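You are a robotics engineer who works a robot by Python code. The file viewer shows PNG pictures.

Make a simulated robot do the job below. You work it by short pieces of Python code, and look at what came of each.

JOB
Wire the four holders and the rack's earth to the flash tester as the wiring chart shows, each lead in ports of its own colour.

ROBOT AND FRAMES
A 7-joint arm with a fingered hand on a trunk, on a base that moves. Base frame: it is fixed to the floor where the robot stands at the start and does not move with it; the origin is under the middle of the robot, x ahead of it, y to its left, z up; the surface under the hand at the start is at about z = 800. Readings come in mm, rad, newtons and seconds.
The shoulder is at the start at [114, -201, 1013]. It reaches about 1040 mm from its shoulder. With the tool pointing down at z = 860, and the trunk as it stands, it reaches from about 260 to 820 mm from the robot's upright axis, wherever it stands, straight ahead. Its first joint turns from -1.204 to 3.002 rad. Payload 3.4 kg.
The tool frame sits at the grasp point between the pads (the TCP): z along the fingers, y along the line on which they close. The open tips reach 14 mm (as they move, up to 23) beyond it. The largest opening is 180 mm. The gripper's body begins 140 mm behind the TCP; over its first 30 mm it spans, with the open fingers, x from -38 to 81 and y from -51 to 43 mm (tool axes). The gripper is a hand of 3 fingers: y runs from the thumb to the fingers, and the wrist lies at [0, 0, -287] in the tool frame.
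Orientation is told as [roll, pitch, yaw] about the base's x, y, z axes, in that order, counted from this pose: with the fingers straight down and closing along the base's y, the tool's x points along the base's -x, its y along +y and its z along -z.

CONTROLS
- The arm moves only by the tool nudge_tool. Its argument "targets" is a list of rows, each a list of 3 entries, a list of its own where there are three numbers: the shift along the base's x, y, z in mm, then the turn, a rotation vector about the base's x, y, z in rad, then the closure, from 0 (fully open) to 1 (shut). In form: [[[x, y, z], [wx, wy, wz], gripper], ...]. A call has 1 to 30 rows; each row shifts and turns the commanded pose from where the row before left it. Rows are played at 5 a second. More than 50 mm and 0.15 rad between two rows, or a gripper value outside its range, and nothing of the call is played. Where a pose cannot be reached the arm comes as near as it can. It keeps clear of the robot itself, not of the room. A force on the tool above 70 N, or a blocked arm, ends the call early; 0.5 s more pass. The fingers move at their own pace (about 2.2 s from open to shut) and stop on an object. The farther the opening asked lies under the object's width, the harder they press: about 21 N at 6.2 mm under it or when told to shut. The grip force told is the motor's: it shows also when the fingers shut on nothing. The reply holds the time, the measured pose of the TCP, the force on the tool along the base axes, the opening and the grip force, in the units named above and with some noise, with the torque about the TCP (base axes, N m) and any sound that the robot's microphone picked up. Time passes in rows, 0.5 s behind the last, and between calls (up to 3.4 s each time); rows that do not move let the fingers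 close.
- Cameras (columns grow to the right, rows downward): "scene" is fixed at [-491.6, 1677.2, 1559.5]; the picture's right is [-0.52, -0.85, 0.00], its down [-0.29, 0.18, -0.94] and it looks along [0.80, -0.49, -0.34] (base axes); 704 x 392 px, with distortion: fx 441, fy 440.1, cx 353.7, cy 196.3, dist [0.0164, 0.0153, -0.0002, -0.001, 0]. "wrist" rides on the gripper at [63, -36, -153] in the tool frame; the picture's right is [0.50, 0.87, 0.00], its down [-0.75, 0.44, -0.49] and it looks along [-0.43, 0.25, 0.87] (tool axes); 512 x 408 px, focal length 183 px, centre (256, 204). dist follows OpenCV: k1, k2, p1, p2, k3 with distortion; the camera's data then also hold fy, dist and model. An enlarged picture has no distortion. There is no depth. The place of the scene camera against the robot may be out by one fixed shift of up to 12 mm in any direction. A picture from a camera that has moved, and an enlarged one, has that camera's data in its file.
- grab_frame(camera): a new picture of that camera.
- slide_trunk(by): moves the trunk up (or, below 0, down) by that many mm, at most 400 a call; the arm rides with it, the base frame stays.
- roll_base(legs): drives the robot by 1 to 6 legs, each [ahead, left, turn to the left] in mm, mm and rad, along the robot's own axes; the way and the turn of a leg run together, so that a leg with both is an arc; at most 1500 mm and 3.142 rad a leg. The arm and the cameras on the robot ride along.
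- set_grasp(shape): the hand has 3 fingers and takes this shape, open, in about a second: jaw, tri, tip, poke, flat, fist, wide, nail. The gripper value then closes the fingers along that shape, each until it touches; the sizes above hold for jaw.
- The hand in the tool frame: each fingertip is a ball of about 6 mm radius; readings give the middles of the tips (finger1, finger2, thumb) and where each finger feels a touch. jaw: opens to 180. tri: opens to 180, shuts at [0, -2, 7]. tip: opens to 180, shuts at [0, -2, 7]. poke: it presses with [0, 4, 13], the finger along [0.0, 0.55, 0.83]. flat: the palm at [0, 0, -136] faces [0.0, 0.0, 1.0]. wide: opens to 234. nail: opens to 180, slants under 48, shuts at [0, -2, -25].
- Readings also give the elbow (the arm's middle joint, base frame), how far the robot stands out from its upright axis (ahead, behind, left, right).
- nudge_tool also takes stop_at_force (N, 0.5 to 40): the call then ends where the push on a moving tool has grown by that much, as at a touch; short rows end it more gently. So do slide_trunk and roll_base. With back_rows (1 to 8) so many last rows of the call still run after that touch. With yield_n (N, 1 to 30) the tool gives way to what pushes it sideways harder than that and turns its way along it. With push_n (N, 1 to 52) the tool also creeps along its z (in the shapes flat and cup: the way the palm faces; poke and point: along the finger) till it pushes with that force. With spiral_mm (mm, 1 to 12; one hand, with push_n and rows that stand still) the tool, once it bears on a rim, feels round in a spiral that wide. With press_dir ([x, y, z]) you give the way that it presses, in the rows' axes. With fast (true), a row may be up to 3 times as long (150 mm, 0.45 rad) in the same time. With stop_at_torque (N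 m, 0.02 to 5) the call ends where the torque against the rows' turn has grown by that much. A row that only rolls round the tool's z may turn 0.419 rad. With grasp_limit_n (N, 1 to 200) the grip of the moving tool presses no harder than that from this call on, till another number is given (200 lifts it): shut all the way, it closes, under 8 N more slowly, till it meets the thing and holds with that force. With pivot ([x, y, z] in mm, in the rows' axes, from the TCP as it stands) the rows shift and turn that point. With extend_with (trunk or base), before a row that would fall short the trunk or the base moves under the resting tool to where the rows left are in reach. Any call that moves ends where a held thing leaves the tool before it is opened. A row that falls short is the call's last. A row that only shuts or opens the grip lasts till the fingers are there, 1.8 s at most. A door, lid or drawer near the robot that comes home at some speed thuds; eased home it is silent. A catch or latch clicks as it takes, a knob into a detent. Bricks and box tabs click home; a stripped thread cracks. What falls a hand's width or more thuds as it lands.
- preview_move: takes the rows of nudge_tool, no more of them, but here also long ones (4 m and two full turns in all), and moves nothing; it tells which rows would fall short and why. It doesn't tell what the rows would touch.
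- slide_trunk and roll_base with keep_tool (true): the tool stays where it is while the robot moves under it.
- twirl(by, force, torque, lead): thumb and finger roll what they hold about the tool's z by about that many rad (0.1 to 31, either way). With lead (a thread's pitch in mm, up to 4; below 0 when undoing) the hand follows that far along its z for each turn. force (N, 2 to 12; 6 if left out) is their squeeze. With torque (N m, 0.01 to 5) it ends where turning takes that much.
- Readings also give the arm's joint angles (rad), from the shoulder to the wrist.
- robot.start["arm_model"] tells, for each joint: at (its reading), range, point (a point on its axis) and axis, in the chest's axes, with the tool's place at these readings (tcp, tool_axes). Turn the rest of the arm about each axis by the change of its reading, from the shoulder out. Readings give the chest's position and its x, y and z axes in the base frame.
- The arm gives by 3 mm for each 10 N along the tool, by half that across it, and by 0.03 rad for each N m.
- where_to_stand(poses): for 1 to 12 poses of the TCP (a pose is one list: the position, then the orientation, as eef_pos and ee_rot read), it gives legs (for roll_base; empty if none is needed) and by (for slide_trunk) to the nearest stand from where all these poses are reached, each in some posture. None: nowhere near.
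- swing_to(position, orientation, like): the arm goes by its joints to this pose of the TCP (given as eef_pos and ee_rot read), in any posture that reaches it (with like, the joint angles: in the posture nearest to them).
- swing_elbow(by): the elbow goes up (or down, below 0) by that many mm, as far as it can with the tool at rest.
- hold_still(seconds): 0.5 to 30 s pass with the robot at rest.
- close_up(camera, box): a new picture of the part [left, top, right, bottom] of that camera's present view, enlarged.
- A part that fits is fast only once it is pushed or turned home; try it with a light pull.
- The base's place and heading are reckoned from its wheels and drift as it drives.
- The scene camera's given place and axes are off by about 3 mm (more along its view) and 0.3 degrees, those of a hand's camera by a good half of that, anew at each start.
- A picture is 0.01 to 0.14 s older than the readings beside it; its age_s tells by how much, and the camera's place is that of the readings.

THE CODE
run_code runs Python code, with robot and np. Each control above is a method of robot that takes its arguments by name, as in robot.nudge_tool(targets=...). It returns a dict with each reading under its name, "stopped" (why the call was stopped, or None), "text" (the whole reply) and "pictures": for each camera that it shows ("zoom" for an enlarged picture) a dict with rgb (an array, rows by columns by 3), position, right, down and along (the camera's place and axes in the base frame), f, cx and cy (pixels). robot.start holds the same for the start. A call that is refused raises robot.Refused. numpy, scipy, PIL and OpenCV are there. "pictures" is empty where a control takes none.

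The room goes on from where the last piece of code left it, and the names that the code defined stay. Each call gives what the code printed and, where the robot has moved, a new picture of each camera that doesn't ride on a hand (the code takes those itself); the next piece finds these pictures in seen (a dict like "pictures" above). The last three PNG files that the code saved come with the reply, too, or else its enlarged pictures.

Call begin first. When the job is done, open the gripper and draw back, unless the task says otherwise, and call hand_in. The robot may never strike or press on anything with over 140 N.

Request:
begin()

```text
The code runs in /workdir/runs/start0.
time: 0.0
eef_pos: [591.9, -128.4, 1094.2]
ee_rot: [0.002, 0.002, -0.001]
force: [-0.8, -0.8, 0.0]
torque: [0.02, 0.03, -0.01]
width: 179.9
grip_force: 0.0
shape: jaw
fingertips: [[83.8, 47.7, 6.7], [-82.9, 48.3, 7.1], [-0.6, -96.0, 6.4]]
joint angles: [2.522, 0.576, -1.417, 1.604, 2.161, -2.011, -0.367]
elbow: [386.9, -384.9, 1216.6]
trunk travel left (down, up): [-125.0, 417.0]
robot x, y, heading: [-0.7, -3.5, -0.004]
stands out: [684.0, 255.0, 235.0, 465.0]
chest position: [100.3, -3.7, 1018.1]
chest axes: [[0.9468, 0.0012, -0.322], [0.0, 1.0, 0.0036], [0.322, -0.0034, 0.9467]]
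at 0 s; pictures: scene
```

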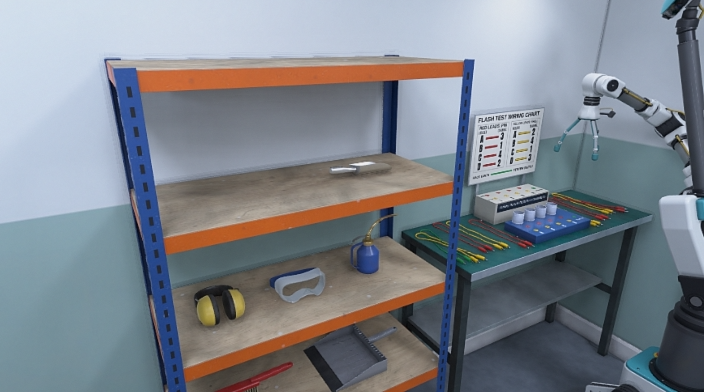

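```python
import numpy as np, cv2
from PIL import Image
print(robot.start.keys())
print(robot.start['arm_model'])
def save(p,name,scale=1):
    im=Image.fromarray(np.asarray(p['rgb']).astype(np.uint8))
    if scale!=1: im=im.resize((int(im.width*scale),int(im.height*scale)),Image.LANCZOS)
    im.save(name)
r=robot.close_up(camera='scene',box=[460,100,560,190]); save(r['pictures']['zoom'],'a.png')
print({k:v for k,v in r['pictures']['zoom'].items() if k!='rgb'}, r['pictures']['zoom']['rgb'].shape)
r=robot.close_up(camera='scene',box=[400,170,660,290]); save(r['pictures']['zoom'],'b.png')
r=robot.grab_frame(camera='wrist'); save(r['pictures']['wrist'],'c.png',2)
print({k:v for k,v in r['pictures']['wrist'].items() if k!='rgb'})
print(r['text'])
```

```text
dict_keys(['stopped', 'text', 'time', 'eef_pos', 'ee_rot', 'force', 'torque', 'width', 'grip_force', 'shape', 'fingertips', 'joint angles', 'elbow', 'trunk travel left (down, up)', 'robot x, y, heading', 'stands out', 'chest position', 'chest axes', 'pictures', 'arm_model'])
{'at': [2.5227, 0.57648, -1.41651, 1.60431, 2.16089, -2.01027, -0.36582], 'range': [[-1.15192, 2.96706], [-0.40143, 2.56563], [-2.56563, 2.56563], [0.03491, 2.51327], [-2.86234, 2.86234], [-2.00713, 2.00713], [-3.00197, 3.00197]], 'point': [[14.7, -122.4, -0.1], [14.6, -197.3, 0.1], [70.3, -260.1, 79.4], [206.2, -379.7, 281.4], [241.1, -299.9, 361.2], [340.6, -118.9, 502.9], [358.5, -119.3, 450.9]], 'axis': [[-0.0012, -1.0, 0.0034], [0.8174, -0.0029, -0.576], [0.4823, -0.5433, 0.6872], [-0.8561, -0.1262, 0.5011], [0.1693, 0.8477, 0.5027], [0.8821, -0.3579, 0.3063], [0.3258, -0.0063, -0.9454]], 'slides': [False, False, False, False, False, False, False], 'tcp': [434.1, -120.7, 231.4], 'tool_axes': [[-0.9454, 0.0002, -0.3258], [0.0022, 1.0, -0.0059],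 [0.3258, -0.0063, -0.9454]]}
{'position': array([-491.6, 1677.2, 1559.5]), 'right': array([-0.5244, -0.8515,  0.    ]), 'down': array([-0.2922,  0.18  , -0.9393]), 'along': array([ 0.7997, -0.4926, -0.3432]), 'f': 1913.1, 'cx': -324.7, 'cy': 417.7, 'age_s': 0.054} (390, 704, 3)
{'position': array([ 530.2, -164.3, 1246.2]), 'right': array([-0.4998,  0.8661,  0.0024]), 'down': array([0.7546, 0.434 , 0.4921]), 'along': array([ 0.4251,  0.2478, -0.8705]), 'f': 182.6, 'cx': 256.0, 'cy': 204.0, 'age_s': 0.046}
taken
at 0 s; pictures: a.png, b.png, c.png
```

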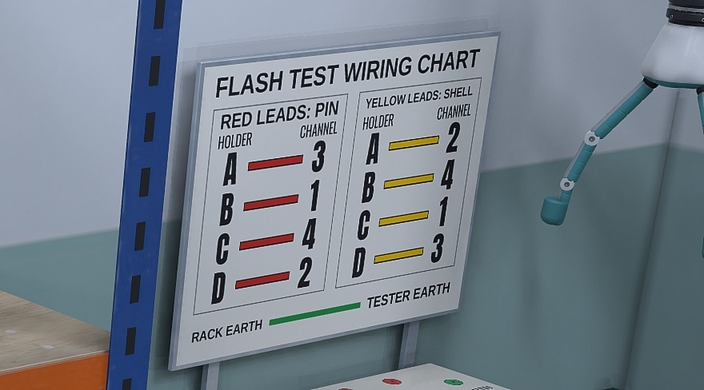

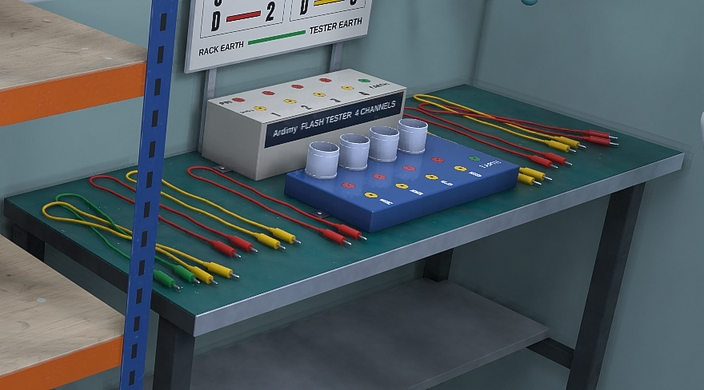

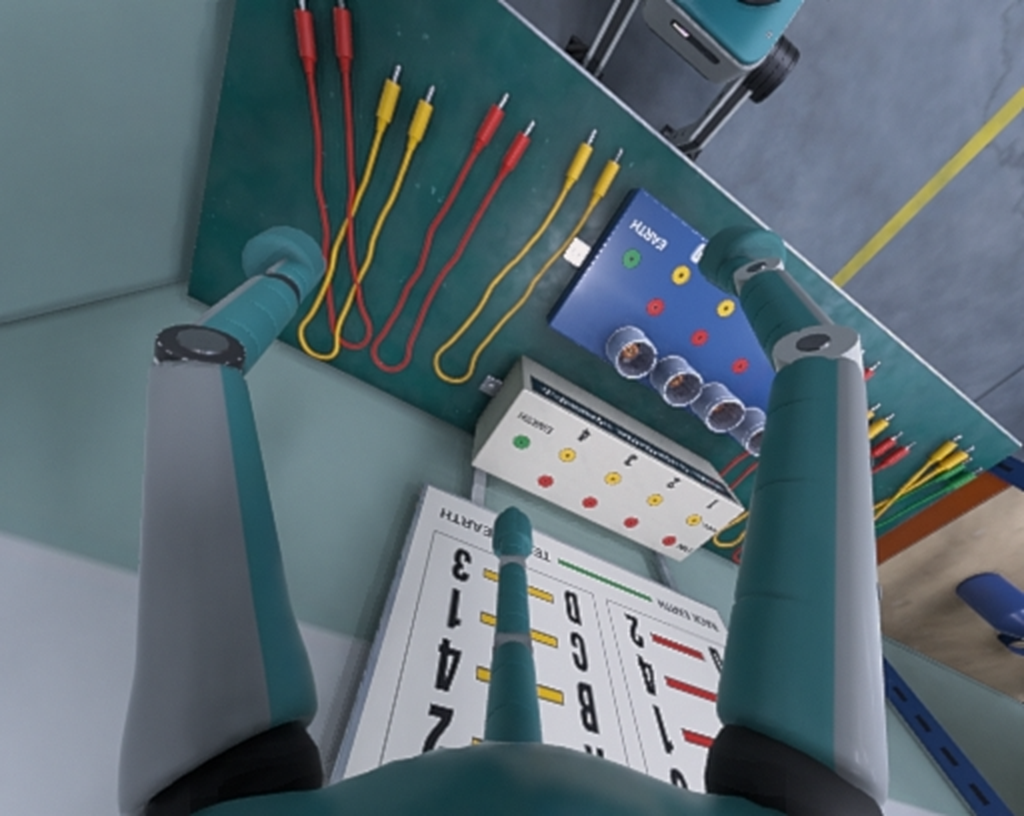

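```python
from scipy.spatial.transform import Rotation as Rot
def ray(p,u,v):
    d=np.array(p['along'])+np.array(p['right'])*(u-p['cx'])/p['f']+np.array(p['down'])*(v-p['cy'])/p.get('fy',p['f'])
    return np.array(p['position'],float),d/np.linalg.norm(d)
def onz(p,u,v,z):
    o,d=ray(p,u,v); return o+d*(z-o[2])/d[2]
def proj(p,X):
    X=np.asarray(X,float)-np.array(p['position'])
    w=X@np.array(p['along'])
    return np.stack([p['cx']+p['f']*(X@np.array(p['right']))/w,p['cy']+p.get('fy',p['f'])*(X@np.array(p['down']))/w],-1)
def tri(rays):
    A=np.zeros((3,3));b=np.zeros(3)
    for o,d in rays:
        M=np.eye(3)-np.outer(d,d);A+=M;b+=M@o
    X=np.linalg.solve(A,b)
    return X,[float(np.linalg.norm(np.cross(X-o,d))) for o,d in rays]
def zoom(cam,box):
    return robot.close_up(camera=cam,box=[int(b) for b in box])['pictures']['zoom']
z1=zoom('scene',[480,180,600,250]); save(z1,'a.png',1.5)
z2=zoom('wrist',[220,80,400,290]); save(z2,'b.png',2)
z3=zoom('wrist',[130,0,330,200]); save(z3,'c.png',2)
print(z1['rgb'].shape,z2['rgb'].shape,z3['rgb'].shape)
```

```text
(390, 704, 3) (408, 512, 3) (408, 512, 3)
at 0 s; pictures: a.png, b.png, c.png
```

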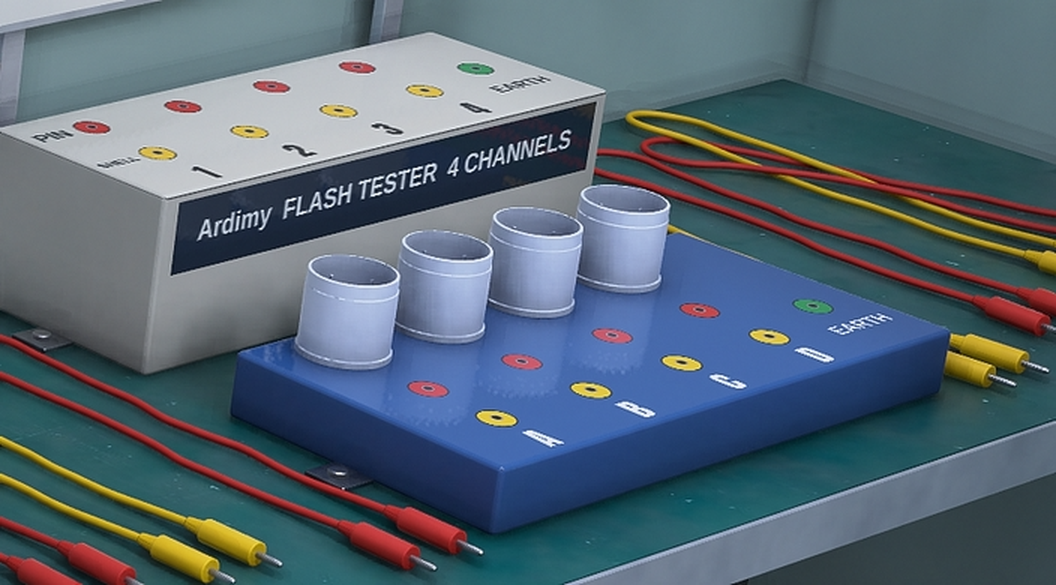

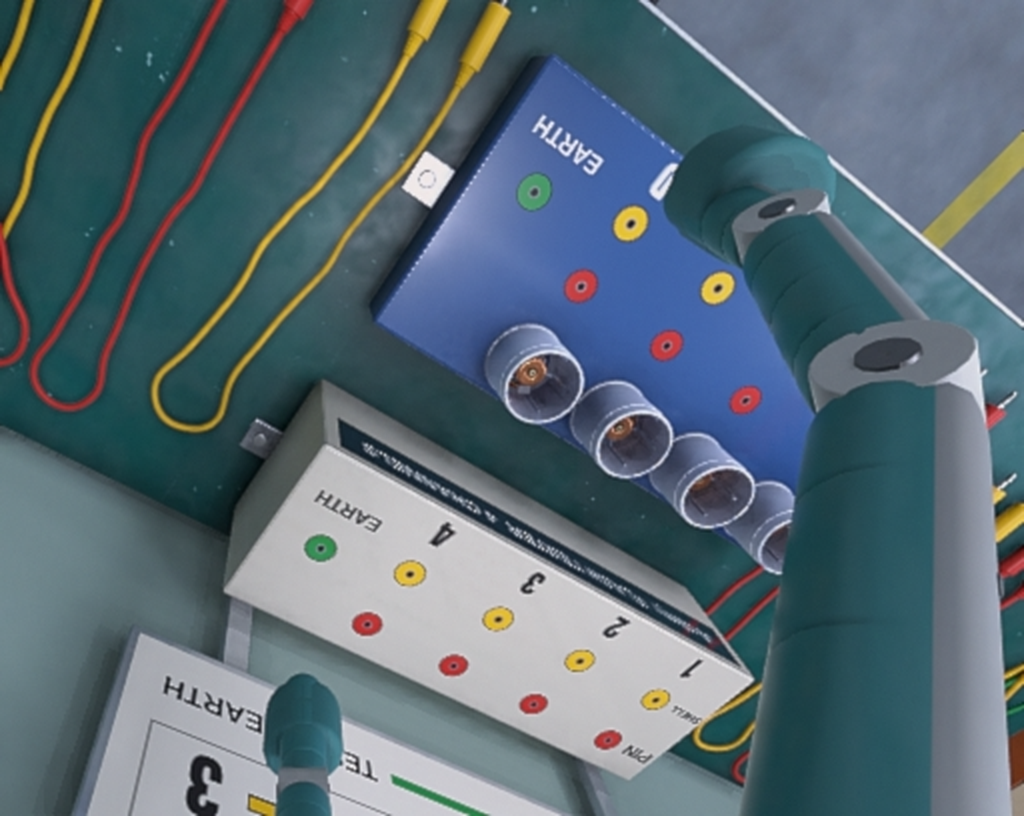

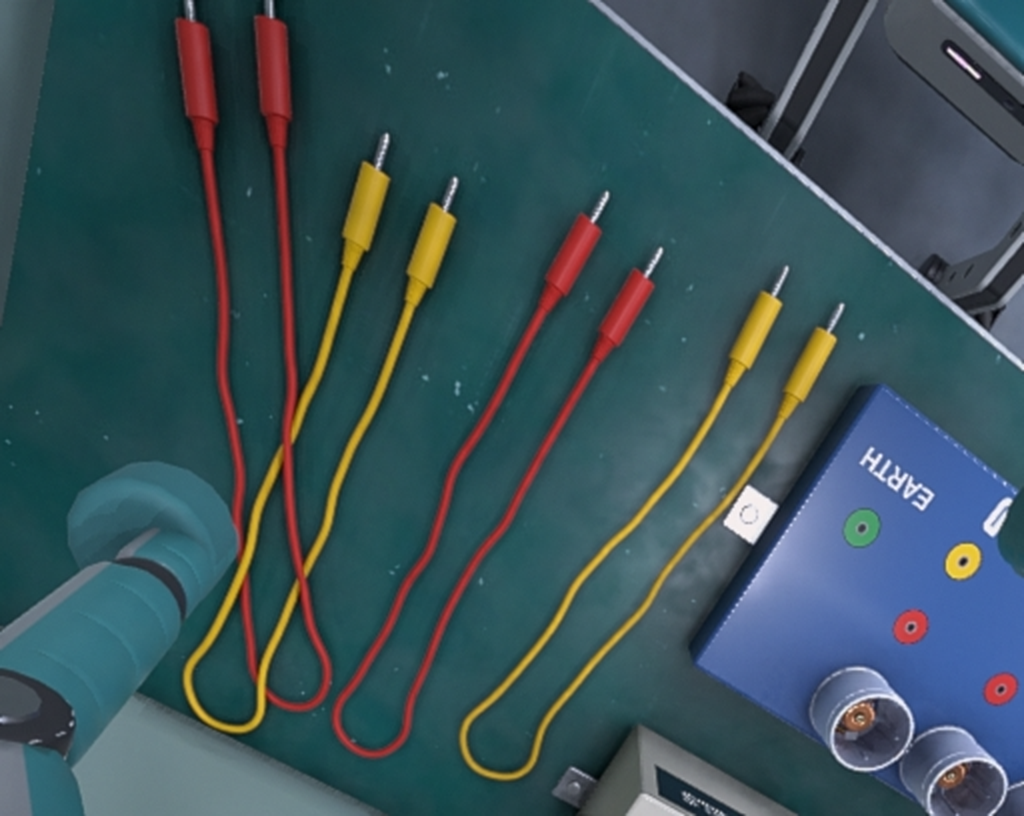

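```python
pairs={'rE':((812,306),(534,191)),'rYD':((769,337),(630,223)),'rYC':((681,363),(717,288)),'rRD':((699,311),(580,286)),'rRC':((611,335),(666,345)),'rRB':((521,362),(745,400)),
'tE':((475,68),(320,547)),'tY4':((424,91),(409,573)),'tY3':((338,111),(497,619)),'tY2':((249,131),(579,660)),'tY1':((158,153),(654,699)),
'tR4':((357,67),(367,624)),'tR3':((271,87),(453,665)),'tR2':((182,106),(533,704)),'tR1':((92,127),(608,739)),
'rackcorner':((948,326),(557,56)),'testcorner':((605,85),(330,447))}
for k,(a,b) in pairs.items():
    X,e=tri([ray(z1,a[0]/1.5,a[1]/1.5),ray(z2,b[0]/2,b[1]/2)])
    print(k,X.round(1),np.round(e,1))
def topview(p,z,x0,x1,y0,y1,s=1.0):
    # image: up = +x, left = +y
    xs=np.arange(x1,x0,-1/s); ys=np.arange(y1,y0,-1/s)
    X,Y=np.meshgrid(xs,ys,indexing='ij')
    P=np.stack([X,Y,np.full_like(X,z)],-1)
    uv=proj(p,P).astype(np.float32)
    im=cv2.remap(np.ascontiguousarray(p['rgb']).astype(np.uint8),uv[...,0],uv[...,1],cv2.INTER_CUBIC)
    return im
def grid(im,x0,x1,y0,y1,s,step=50):
    im=im.copy()
    for x in np.arange(np.ceil(x0/step)*step,x1,step):
        r=int(round((x1-x)*s)); cv2.line(im,(0,r),(12,r),(255,255,255),1); cv2.putText(im,str(int(x)),(14,r+4),0,0.4,(255,255,255),1)
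        for y in np.arange(np.ceil(y0/step)*step,y1,step):
            c=int(round((y1-y)*s)); cv2.drawMarker(im,(c,r),(255,255,255),cv2.MARKER_CROSS,5,1)
    for y in np.arange(np.ceil(y0/step)*step,y1,step):
        c=int(round((y1-y)*s)); cv2.line(im,(c,0),(c,12),(255,255,255),1); cv2.putText(im,str(int(y)),(c-14,24),0,0.4,(255,255,255),1)
    return im
w=robot.grab_frame(camera='wrist')['pictures']['wrist']
Image.fromarray(grid(topview(w,805,300,900,-600,600,1.2),300,900,-600,600,1.2)).save('a.png')
z4=zoom('scene',[400,170,660,290])
Image.fromarray(grid(topview(z4,805,300,900,-600,600,1.2),300,900,-600,600,1.2)).save('b.png')
```

```text
rE [505.1 -31.7 831.8] [7.7 7.7]
rYD [491.5  24.8 832.5] [7.8 7.8]
rYC [493.5  92.5 833.7] [7.7 7.7]
rRD [531.8  23.4 832.7] [8.2 8.2]
rRC [533.5  91.  834.2] [7.7 7.7]
rRB [535.2 158.5 834.8] [7.7 7.7]
tE [723.2 -38.9 899.4] [8.7 8.7]
tY4 [713.   16.8 899.4] [8.6 8.6]
tY3 [714.9  83.9 900. ] [8.5 8.5]
tY2 [716.5 150.9 900.5] [7.7 7.7]
tY1 [718.4 217.5 900.6] [7.6 7.6]
tR4 [757.8  15.7 900.4] [8.8 8.8]
tR3 [759.8  82.7 900.2] [8.3 8.3]
tR2 [761.9 149.9 900.9] [7.8 7.8]
tR1 [763.1 216.8 901. ] [7.3 7.3]
rackcorner [450.4 -61.7 832.6] [7.1 7.1]
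testcorner [663.7 -68.1 900.9] [8.8 8.8]
at 0 s; pictures: a.png, b.png
```

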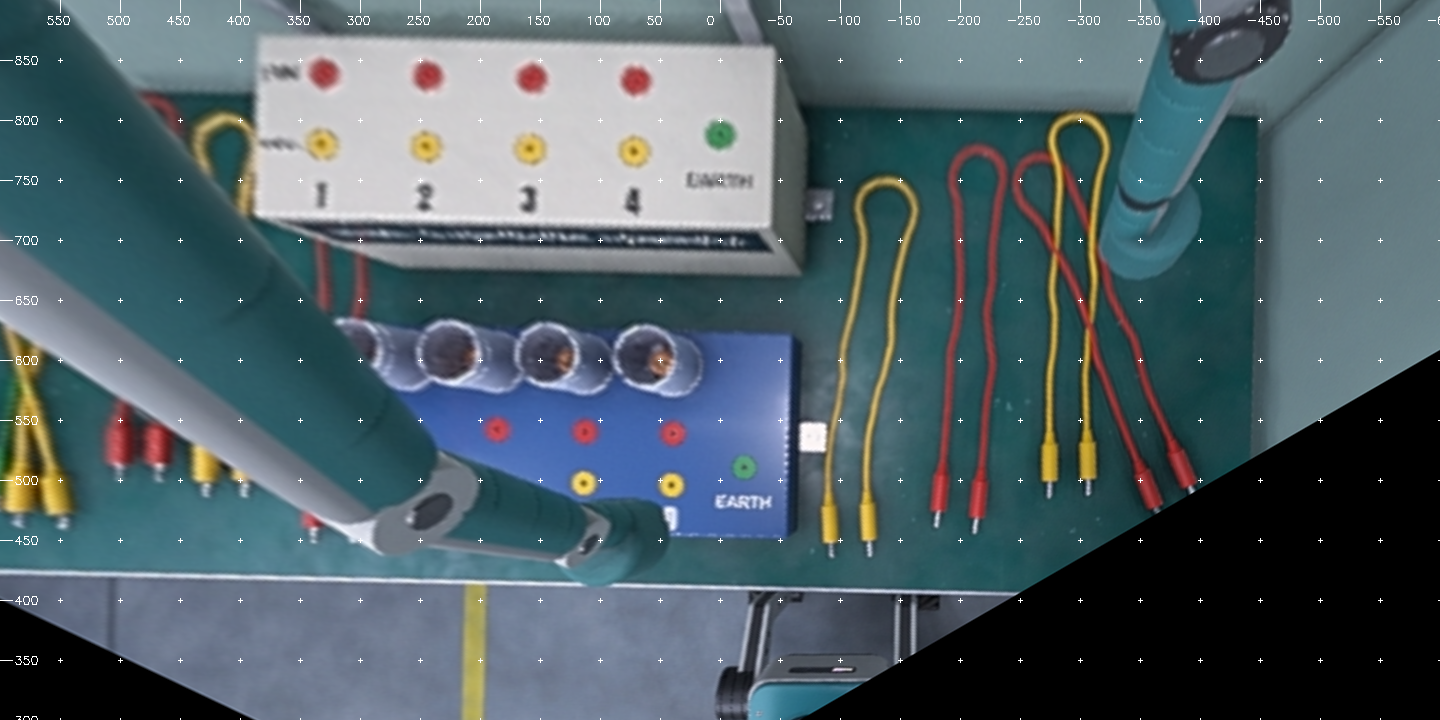

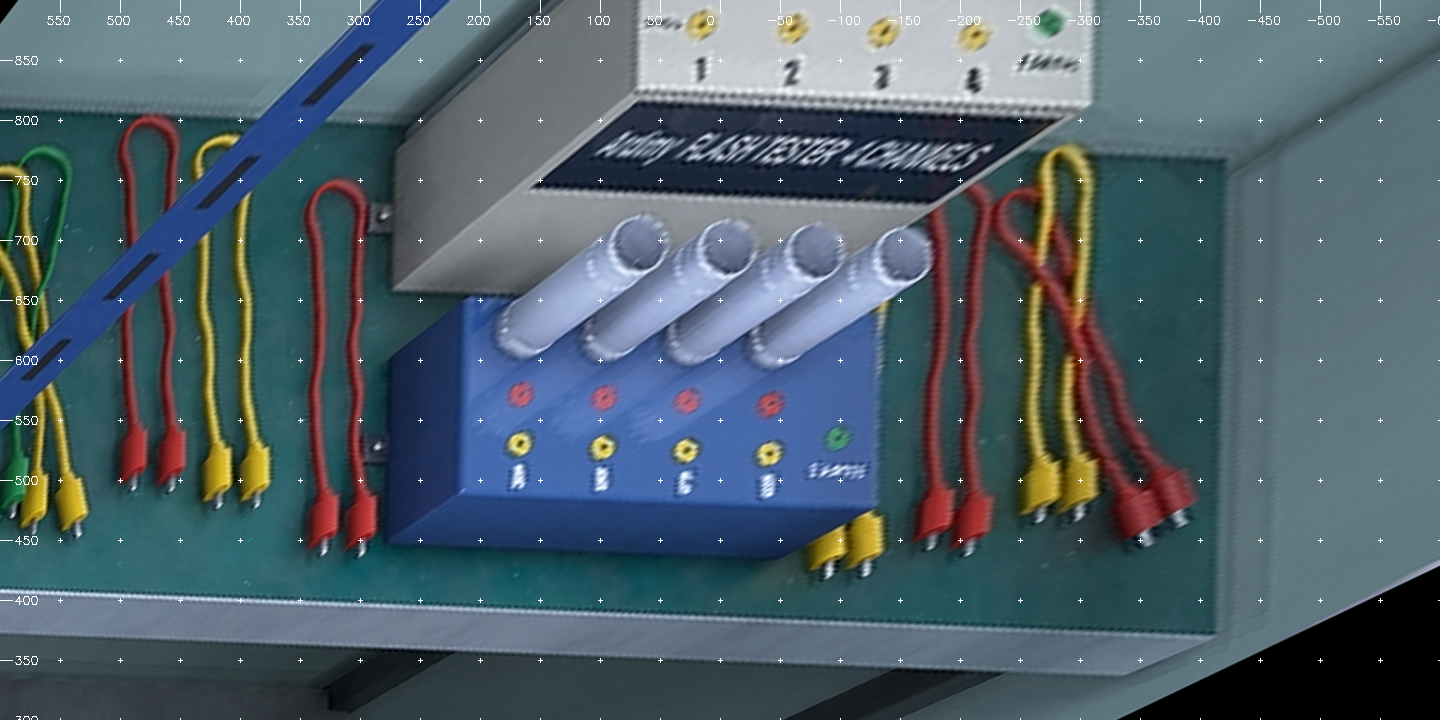

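```python
import time
def show(r,keys=('stopped','time','eef_pos','ee_rot','force','torque','width','grip_force','fingertips','joint angles')):
    print({k:(np.round(r[k],3).tolist() if isinstance(r.get(k),(list,np.ndarray)) else r.get(k)) for k in keys})
ims=[];wi=[]
for sh in ['jaw','tip','nail']:
    r=robot.set_grasp(shape=sh)
    for g in [0.7,0.85,0.93]:
        r=robot.nudge_tool(targets=[[[0,0,0],[0,0,0],g]])
        print(sh,g,r['width'],np.round(r['fingertips'],1).tolist())
    ims.append(zoom('scene',[560,70,630,170])['rgb'][:,200:504])
    wi.append(robot.grab_frame(camera='wrist')['pictures']['wrist']['rgb'])
print(r['text'])
Image.fromarray(np.hstack(ims)).resize((1824,780),Image.LANCZOS).save('a.png')
Image.fromarray(np.hstack(wi)).save('b.png')
```

```text
jaw 0.7 52.9 [[29.3, 16.9, 6.9], [-28.9, 16.8, 6.2], [0.2, -32.8, 7.9]]
jaw 0.85 26.5 [[16.4, 9.9, 6.9], [-16.9, 9.8, 7.5], [-0.1, -19.5, 7.2]]
jaw 0.93 13.5 [[11.2, 6.1, 7.3], [-11.3, 6.2, 6.6], [0.5, -11.8, 6.9]]
tip 0.7 53.4 [[28.1, 15.7, 7.1], [-27.4, 16.1, 6.7], [0.3, -32.9, 6.7]]
tip 0.85 24.6 [[16.3, 8.6, 7.3], [-17.6, 9.0, 7.7], [0.1, -19.8, 7.6]]
tip 0.93 10.8 [[9.6, 5.2, 6.6], [-8.7, 5.1, 6.1], [0.6, -11.3, 6.9]]
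nail 0.7 54.3 [[26.3, 15.1, -16.2], [-25.7, 15.0, -16.0], [-0.2, -31.9, -16.7]]
nail 0.85 25.5 [[15.5, 9.6, -25.8], [-15.9, 9.5, -25.4], [0.0, -19.3, -25.0]]
nail 0.93 12.8 [[10.0, 5.6, -24.9], [-10.5, 6.1, -25.1], [0.2, -11.9, -25.6]]
time: 18.1
eef_pos: [589.1, -127.7, 1094.0]
ee_rot: [0.002, 0.002, -0.001]
force: [0.1, 0.1, 0.3]
mean force: [0.11, -0.2, -0.1]
torque: [-0.01, -0.01, -0.03]
width: 12.8
grip_force: 0.0
shape: nail
fingertips: [[10.0, 5.6, -24.9], [-10.5, 6.1, -25.1], [0.2, -11.9, -25.6]]
joint angles: [2.524, 0.574, -1.414, 1.602, 2.164, -2.012, -0.363]
elbow: [388.9, -383.7, 1218.4]
joints allow a turn about the tool's z of: [3.665, -2.618]
trunk travel left (down, up): [-125.0, 417.0]
robot x, y, heading: [-0.7, -3.5, -0.004]
stands out: [669.0, 255.0, 235.0, 464.0]
chest position: [100.4, -3.6, 1018.1]
chest axes: [[0.9467, 0.0012, -0.322], [0.0, 1.0, 0.0036], [0.322, -0.0034, 0.9467]]
at 18 s; pictures: scene, a.png, b.png
```

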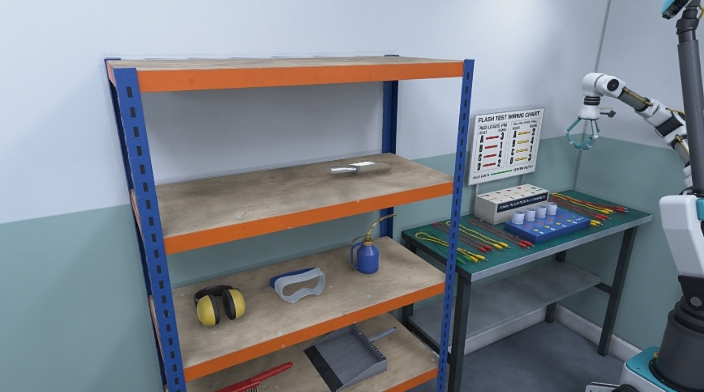

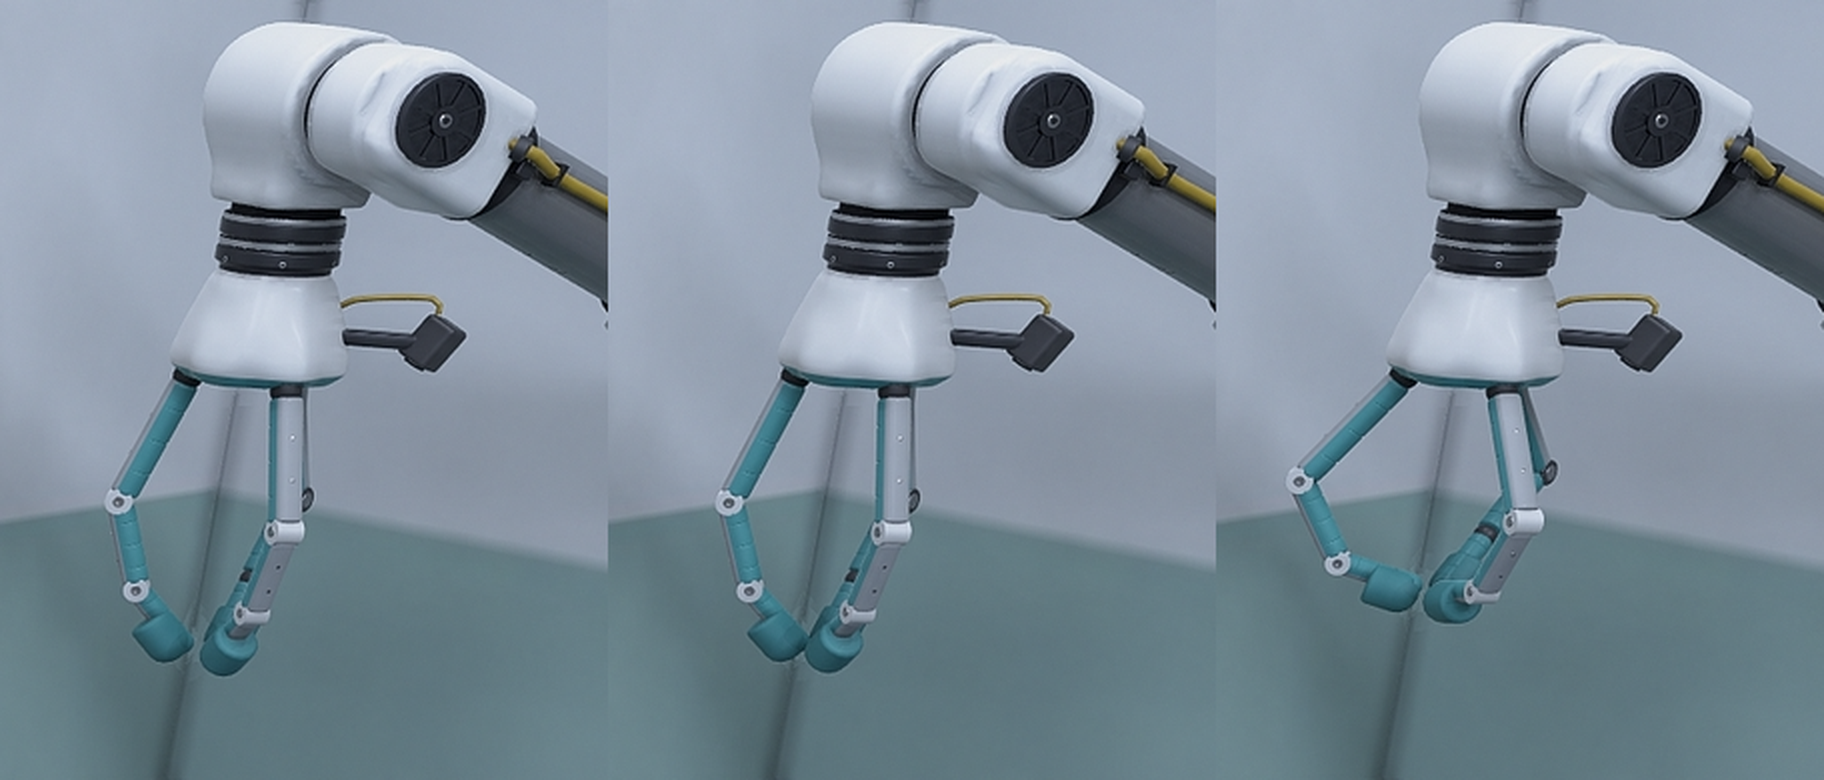

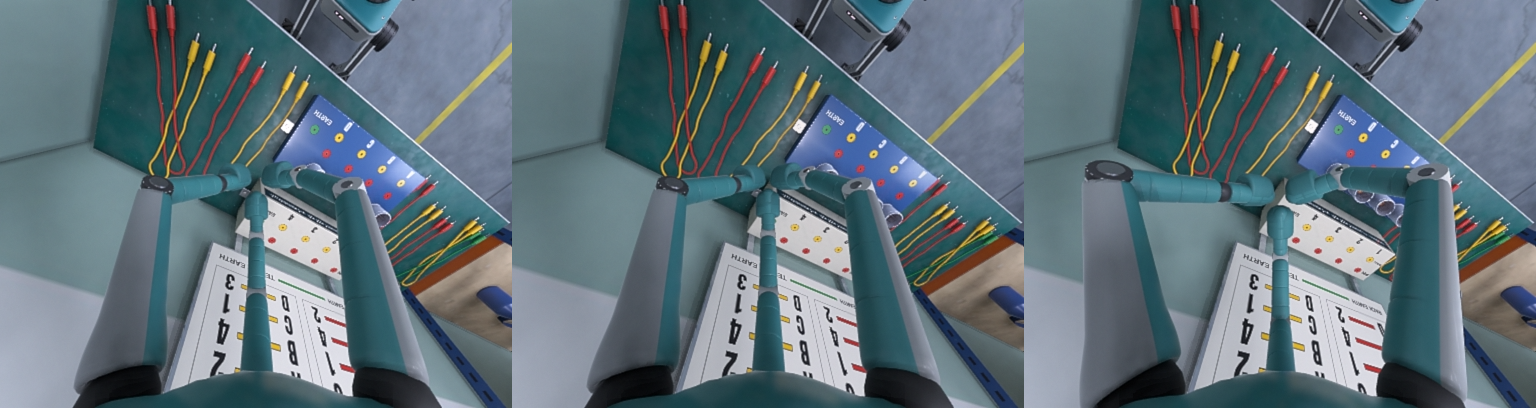

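```python
r=robot.set_grasp(shape='jaw')
r=robot.nudge_tool(targets=[[[0,0,0],[0,0,0],0.88]]); show(r)
za=zoom('wrist',[206,140,306,220]); zb=zoom('scene',[568,125,598,155])
save(za,'a.png',2); save(zb,'b.png',2)
print(za['f'],zb['f'])
zc=zoom('wrist',[185,25,265,89]);
Image.fromarray(grid(topview(zc,806,440,560,-330,-180,6),440,560,-330,-180,6,10)).save('c.png')
```

```text
{'stopped': None, 'time': 22.0, 'eef_pos': [589.1, -127.7, 1094.0], 'ee_rot': [0.002, 0.002, -0.001], 'force': [0.5, -0.4, -0.6], 'torque': [0.0, -0.01, 0.02], 'width': 23.2, 'grip_force': 0.1, 'fingertips': [[14.8, 8.0, 7.6], [-14.7, 7.7, 7.8], [-0.6, -17.7, 6.8]], 'joint angles': [2.524, 0.574, -1.414, 1.602, 2.164, -2.012, -0.363]}
931.5 5734.2
at 22 s; pictures: scene, a.png, b.png, c.png
```

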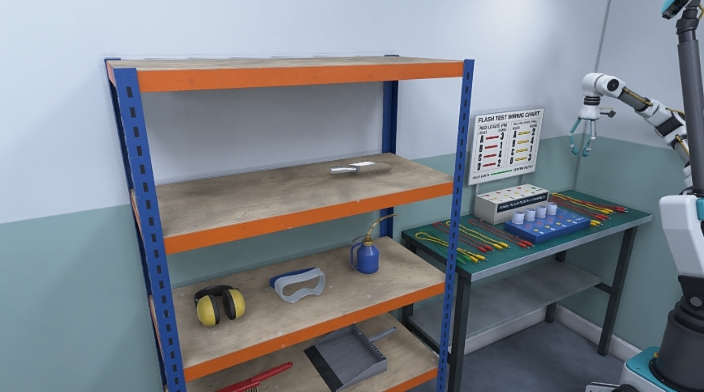

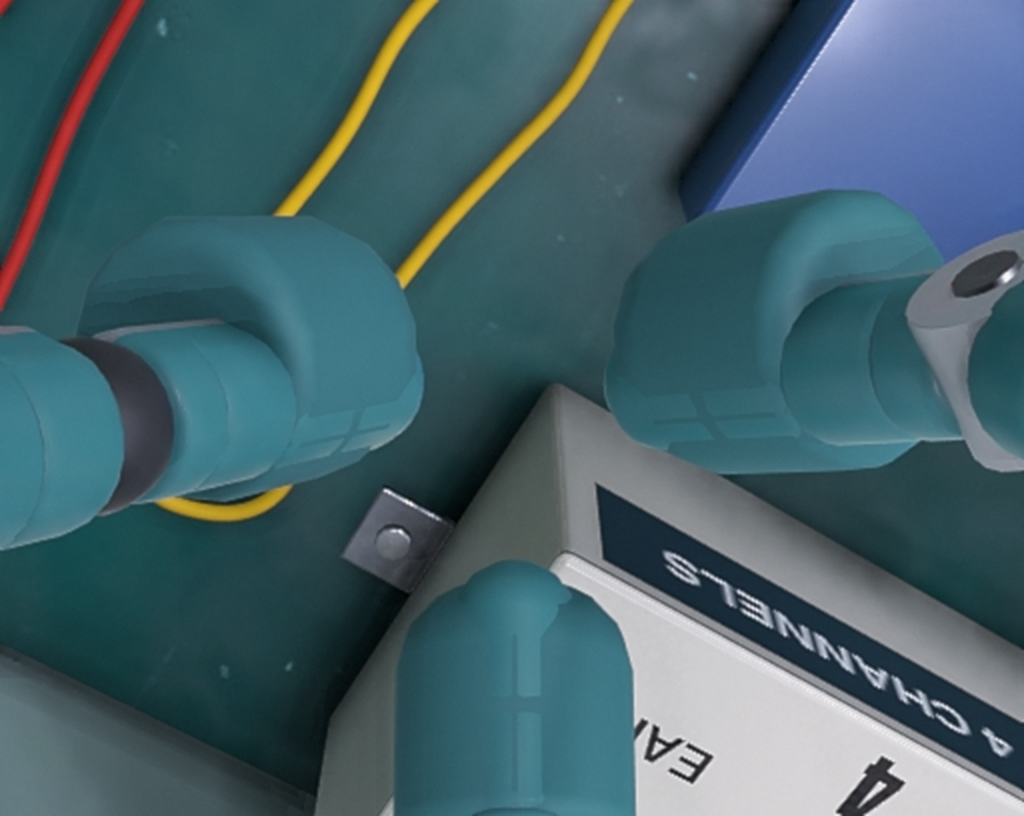

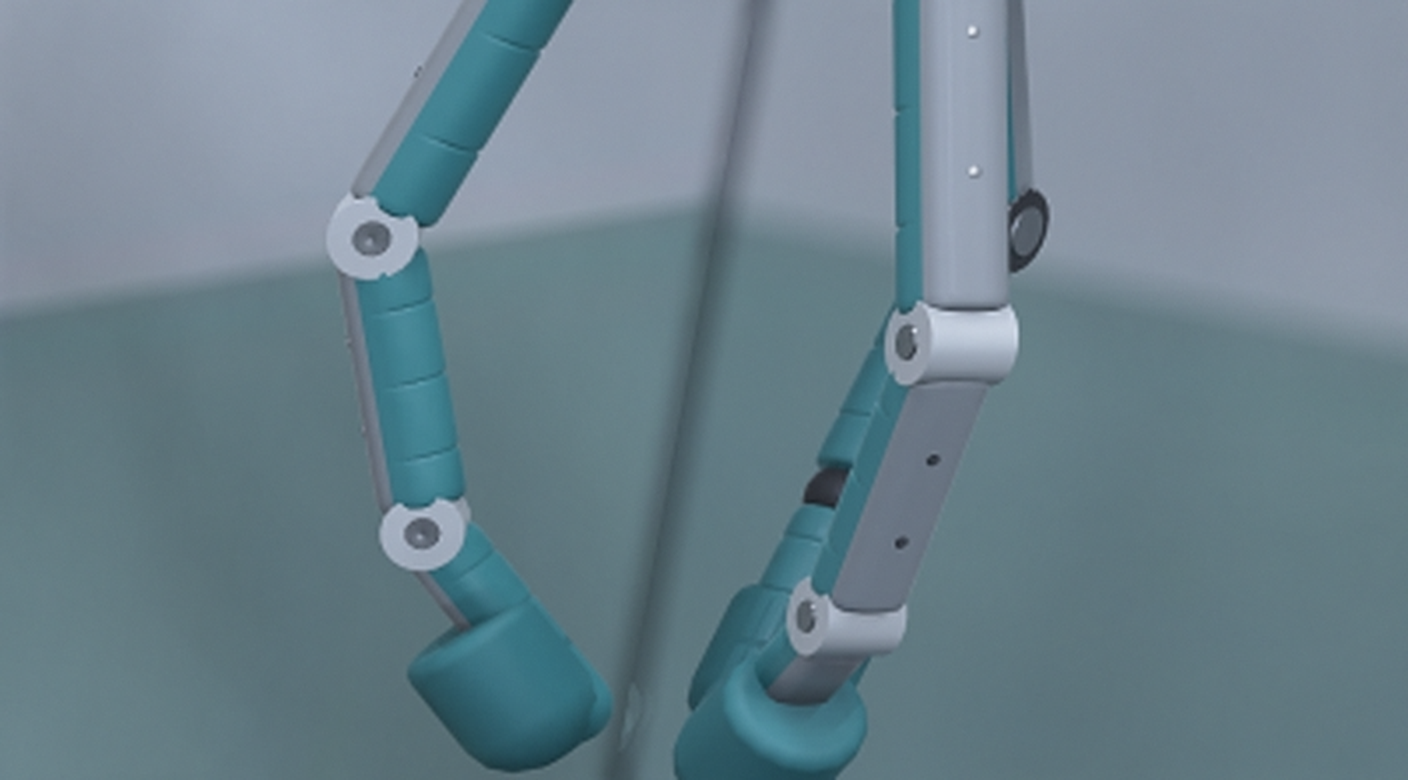

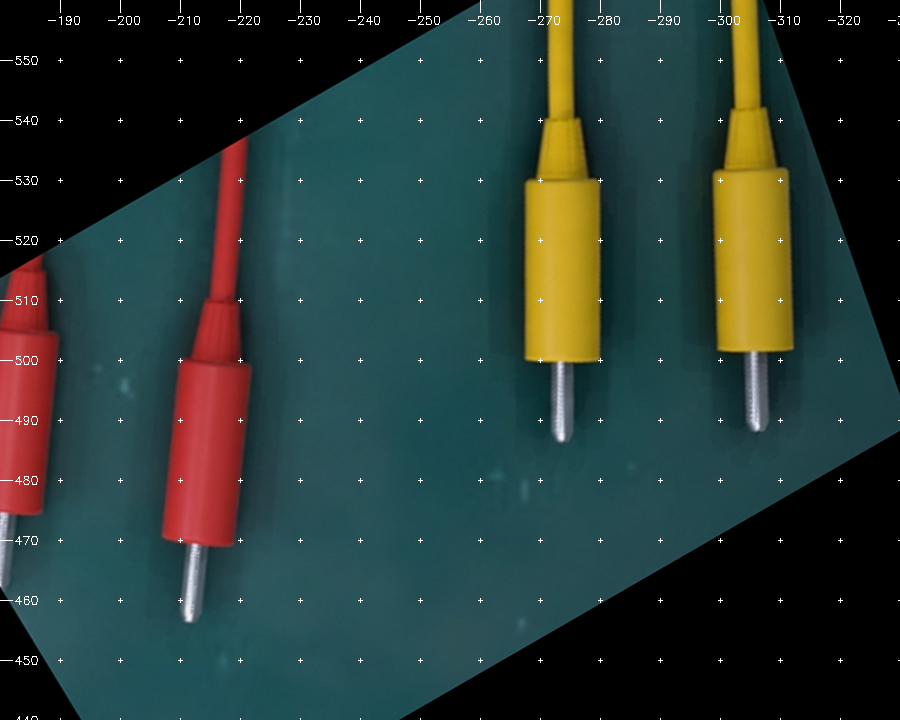

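```python
R0=np.diag([-1.,1,-1])
S={'r':r,'g':0.88}
def RofE(e): return Rot.from_euler('xyz',e).as_matrix()@R0
def EofR(R): return Rot.from_matrix(R@R0.T).as_euler('xyz')
def cur():
    r=S['r']; return np.array(r['eef_pos'],float),RofE(r['ee_rot'])
def upd(r):
    S['r']=r
    if r.get('stopped'): print('STOPPED:',r['stopped'])
    return r
def rows_to(p0,Ra,p1,Rb,g,step=40,astep=0.12):
    dp=np.array(p1,float)-p0; w=Rot.from_matrix(Rb@Ra.T).as_rotvec()
    n=int(max(1,np.ceil(np.linalg.norm(dp)/step),np.ceil(np.linalg.norm(w)/astep)))
    return [[(dp/n).tolist(),(w/n).tolist(),float(g)] for _ in range(n)]
def nudge(rows,**kw):
    r=None
    for i in range(0,len(rows),30):
        r=upd(robot.nudge_tool(targets=rows[i:i+30],**kw))
        if r.get('stopped'): break
    return r
def goto(p,R=None,g=None,step=40,astep=0.12,**kw):
    p0,Ra=cur()
    if R is None: R=Ra
    if g is not None: S['g']=g
    return nudge(rows_to(p0,Ra,p,R,S['g'],step,astep),**kw)
def grip(g,**kw):
    S['g']=g
    return upd(robot.nudge_tool(targets=[[[0,0,0],[0,0,0],g]],**kw))
def still(t=0.5): return upd(robot.hold_still(seconds=t))
for g in [0,0.15,0.3,0.45,0.6,0.8]:
    r=grip(g); print(g,r['width'],np.round(r['fingertips'],1).tolist())
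    if g==0: save(zoom('scene',[550,115,610,170]),'a.png',1.5)
r=upd(robot.slide_trunk(by=150)); print(r['text'])
```

```text
0 180.0 [[83.9, 47.9, 6.9], [-84.1, 48.1, 6.0], [-0.2, -96.6, 7.0]]
0.15 151.0 [[72.0, 41.4, 7.0], [-71.8, 41.2, 7.3], [-0.1, -82.2, 7.2]]
0.3 125.8 [[60.3, 33.4, 8.4], [-59.4, 33.0, 7.9], [-0.5, -69.4, 7.2]]
0.45 98.4 [[48.3, 28.0, 6.2], [-46.9, 28.3, 7.0], [-0.2, -55.9, 6.4]]
0.6 71.8 [[36.3, 22.0, 7.0], [-37.3, 21.2, 6.4], [-0.5, -41.7, 6.9]]
0.8 35.3 [[20.1, 11.9, 6.9], [-21.3, 12.2, 7.1], [0.3, -24.4, 6.2]]
time: 33.5
eef_pos: [591.3, -129.2, 1242.3]
ee_rot: [0.0, 0.0, -0.003]
force: [-0.2, 1.3, 0.8]
torque: [0.01, -0.01, 0.0]
width: 35.3
grip_force: 0.0
shape: jaw
fingertips: [[20.1, 11.9, 6.9], [-21.3, 12.2, 7.1], [-0.1, -24.1, 7.3]]
joint angles: [2.258, 0.471, -1.471, 1.374, 2.049, -2.009, -0.531]
elbow: [343.6, -349.9, 1369.5]
trunk travel left (down, up): [-275.0, 267.0]
robot x, y, heading: [-0.7, -3.5, -0.004]
stands out: [658.0, 255.0, 235.0, 428.0]
chest position: [33.6, -4.9, 1167.6]
chest axes: [[0.995, 0.0004, -0.0996], [-0.0001, 1.0, 0.0035], [0.0996, -0.0035, 0.995]]
at 34 s; pictures: scene, a.png
```

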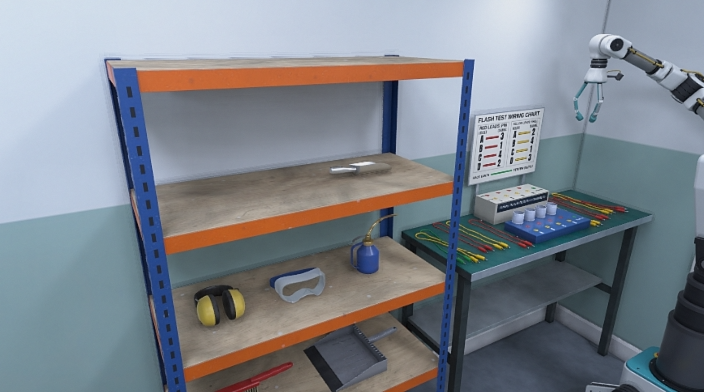

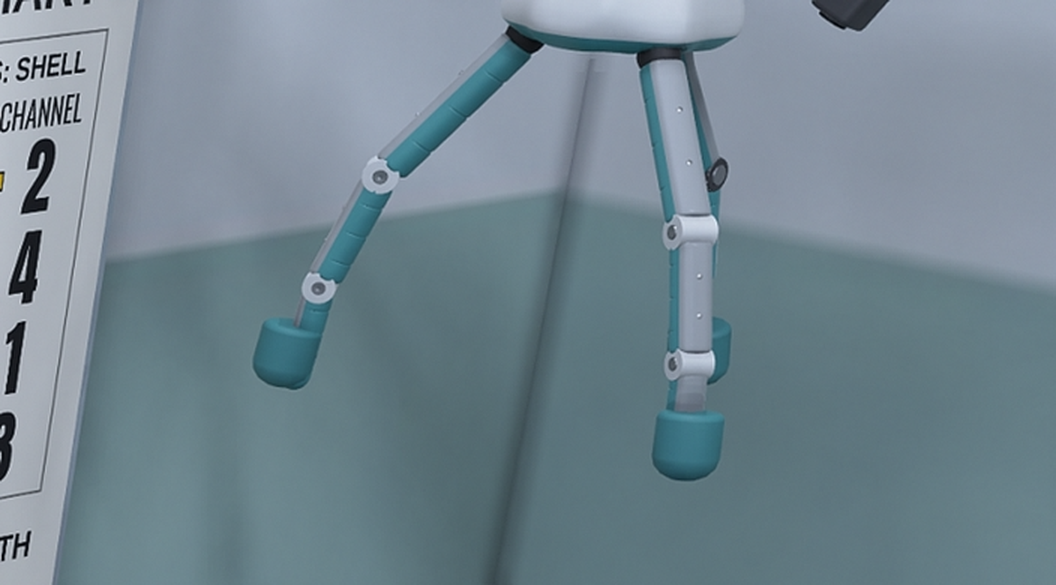

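```python
AM=robot.start['arm_model']
AX=np.array(AM['axis']);AX/=np.linalg.norm(AX,axis=1)[:,None];PT=np.array(AM['point']);Q0=np.array(AM['at']);QR=np.array(AM['range'])
def fk(q,chest=None):
    if chest is None: chest=(np.array(S['r']['chest position']),np.array(S['r']['chest axes']))
    R=np.eye(3);t=np.zeros(3);pts=[];axs=[]
    for i in range(7):
        pts.append(R@PT[i]+t);axs.append(R@AX[i])
        Ri=Rot.from_rotvec(AX[i]*(q[i]-Q0[i])).as_matrix()
        t=R@(PT[i]-Ri@PT[i])+t;R=R@Ri
    p=R@np.array(AM['tcp'])+t;Rt=R@np.array(AM['tool_axes']).T
    C=chest[1].T
    return C@p+chest[0],C@Rt,np.array(pts)@C.T+chest[0],np.array(axs)@C.T
p,R,pts,axs=fk(S['r']['joint angles']);print(p,EofR(R),pts.round(0))
views=[]
def snap(name=None,scale=2):
    p=robot.grab_frame(camera='wrist')['pictures']['wrist']
    if name: save(p,name,scale)
    return p
r=goto([560,-130,1000],RofE([0,0,0]),g=0.0); show(r); print(r['elbow'],r['chest position'])
w=snap('a.png')
```

```text
[ 585.6820024  -125.60559718 1245.7994518 ] [-0.00210625 -0.00665678 -0.00280372] [[  48. -127. 1166.]
 [  48. -202. 1166.]
 [ 133. -255. 1223.]
 [ 343. -349. 1368.]
 [ 416. -280. 1430.]
 [ 584. -125. 1533.]
 [ 584. -125. 1478.]]
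STOPPED: stopped in row 7: the arm was blocked; the commanded pose is now the measured one
{'stopped': 'stopped in row 7: the arm was blocked; the commanded pose is now the measured one', 'time': 36.0, 'eef_pos': [559.0, -116.4, 1029.6], 'ee_rot': [-0.002, -0.004, -0.001], 'force': [-0.8, -1.4, -0.9], 'torque': [0.04, -0.05, -0.02], 'width': 179.6, 'grip_force': 0.0, 'fingertips': [[82.4, 47.3, 7.1], [-83.2, 47.6, 6.9], [-0.1, -95.5, 6.2]], 'joint angles': [2.117, 0.675, -1.726, 1.904, 1.937, -1.58, -0.367]}
[336.8, -416.8, 1299.3] [30.0, 2.9, 1167.9]
at 36 s; pictures: scene, a.png
```

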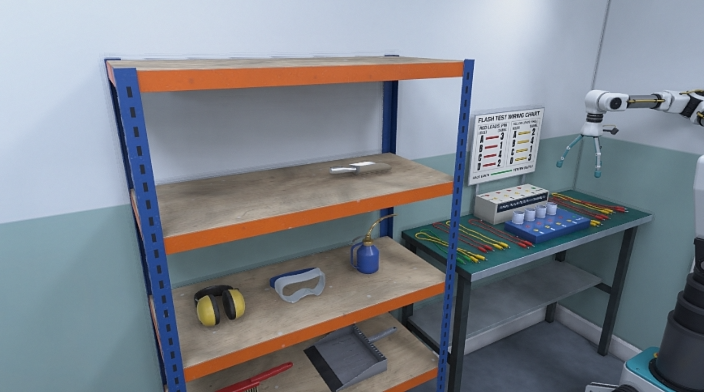

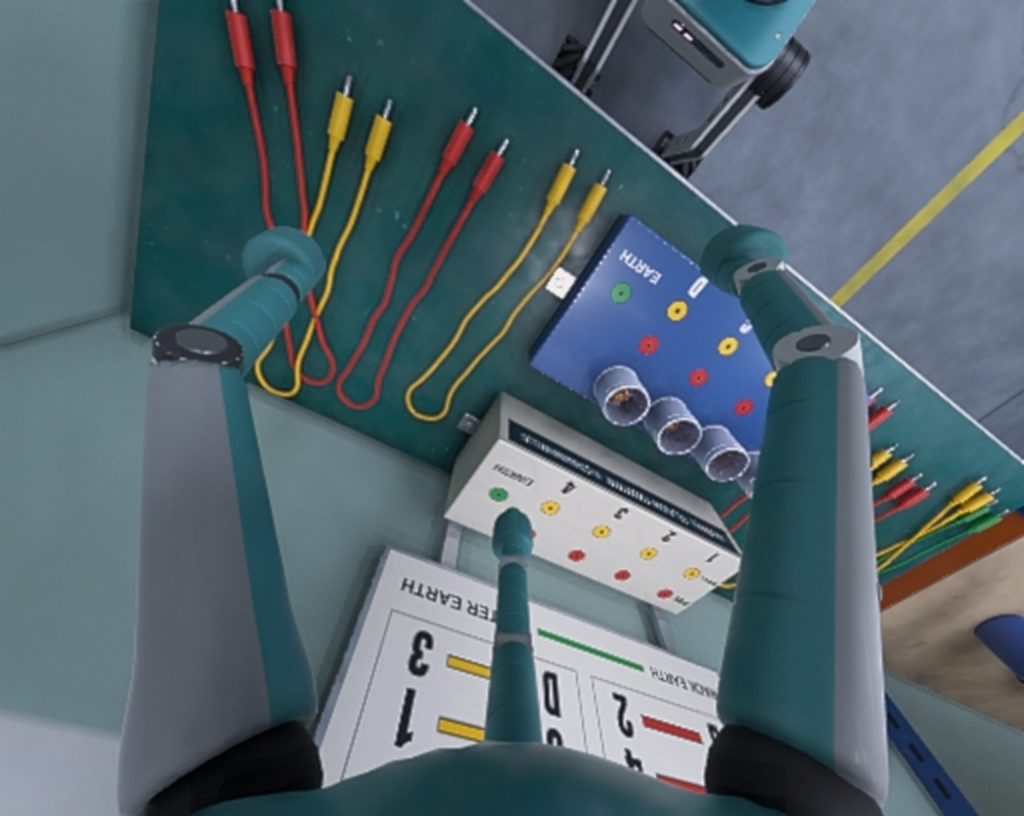

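```python
print(S['r']['text'])
r=goto([560,-70,1060],step=20); print(r['text'])
```

```text
time: 36.0
eef_pos: [559.0, -116.4, 1029.6]
ee_rot: [-0.002, -0.004, -0.001]
force: [-0.8, -1.4, -0.9]
torque: [0.04, -0.05, -0.02]
width: 179.6
grip_force: 0.0
shape: jaw
fingertips: [[82.4, 47.3, 7.1], [-83.2, 47.6, 6.9], [-0.1, -95.5, 6.2]]
joint angles: [2.117, 0.675, -1.726, 1.904, 1.937, -1.58, -0.367]
elbow: [336.8, -416.8, 1299.3]
joints allow a turn about the tool's z of: [3.84, -2.618]
the forearm leant on something, up to 39 N
trunk travel left (down, up): [-275.0, 267.0]
robot x, y, heading: [1.7, 3.6, 0.003]
stands out: [652.0, 255.0, 236.0, 486.0]
chest position: [30.0, 2.9, 1167.9]
chest axes: [[0.9953, -0.0005, -0.0971], [0.0003, 1.0, -0.0022], [0.0971, 0.0022, 0.9953]]
stops so far: 1
stopped in row 7: the arm was blocked; the commanded pose is now the measured one
time: 37.5
eef_pos: [561.3, -72.5, 1058.3]
ee_rot: [0.001, -0.004, -0.001]
force: [0.2, -0.1, 0.6]
torque: [0.0, 0.02, 0.0]
width: 179.6
grip_force: 0.1
shape: jaw
fingertips: [[82.4, 47.3, 7.1], [-83.2, 47.6, 6.9], [-0.1, -95.5, 6.2]]
joint angles: [2.136, 0.559, -1.672, 1.829, 1.986, -1.618, -0.309]
elbow: [357.1, -375.8, 1321.3]
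joints allow a turn about the tool's z of: [3.84, -2.793]
the forearm leant on something, up to 26 N
trunk travel left (down, up): [-275.0, 267.0]
robot x, y, heading: [1.6, 3.9, 0.003]
stands out: [654.0, 255.0, 236.0, 450.0]
chest position: [31.5, -1.6, 1168.3]
chest axes: [[0.995, 0.0007, -0.0994], [-0.0004, 1.0, 0.0033], [0.0994, -0.0032, 0.995]]
stops so far: 1
at 37 s; pictures: scene
```

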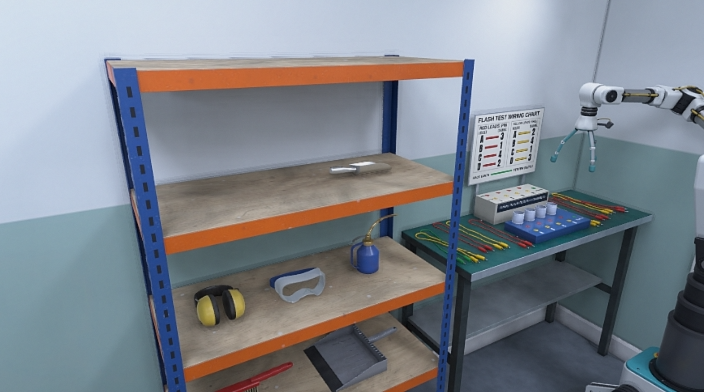

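```python
r=upd(robot.roll_base(legs=[[-40,260,0]])); print(r['text'])
w=snap('a.png')
p0,Ra=cur()
pv=robot.preview_move(targets=rows_to(p0,Ra,p0+[0,0,-60],Ra,0.0))
print(pv)
```

```text
time: 40.2
eef_pos: [519.5, 193.1, 1059.9]
ee_rot: [-0.005, -0.003, -0.004]
force: [-0.5, -0.2, -0.4]
torque: [-0.01, -0.03, 0.0]
width: 179.6
grip_force: 0.1
shape: jaw
fingertips: [[82.4, 47.3, 7.1], [-83.2, 47.6, 6.9], [-0.1, -95.5, 6.2]]
joint angles: [2.135, 0.569, -1.672, 1.833, 1.984, -1.616, -0.316]
elbow: [310.3, -117.9, 1320.0]
trunk travel left (down, up): [-275.0, 267.0]
robot x, y, heading: [-39.7, 260.6, -0.003]
stands out: [654.0, 275.0, 262.0, 444.0]
chest position: [-9.2, 267.6, 1168.1]
chest axes: [[0.9951, -0.0033, -0.0991], [0.0029, 1.0, -0.0043], [0.0992, 0.004, 0.9951]]
stops so far: 1
{'stopped': None, 'text': 'every row is in reach\nfingertips at the last pose, as now bent (base frame): [[437.0, 237.0, 992.0], [603.0, 236.0, 992.0], [519.0, 93.0, 992.0]]', 'every row is in reach': '', 'fingertips at the last pose, as now bent (base frame)': [[437.0, 237.0, 992.0], [603.0, 236.0, 992.0], [519.0, 93.0, 992.0]], 'pictures': {}}
at 40 s; pictures: scene, a.png
```

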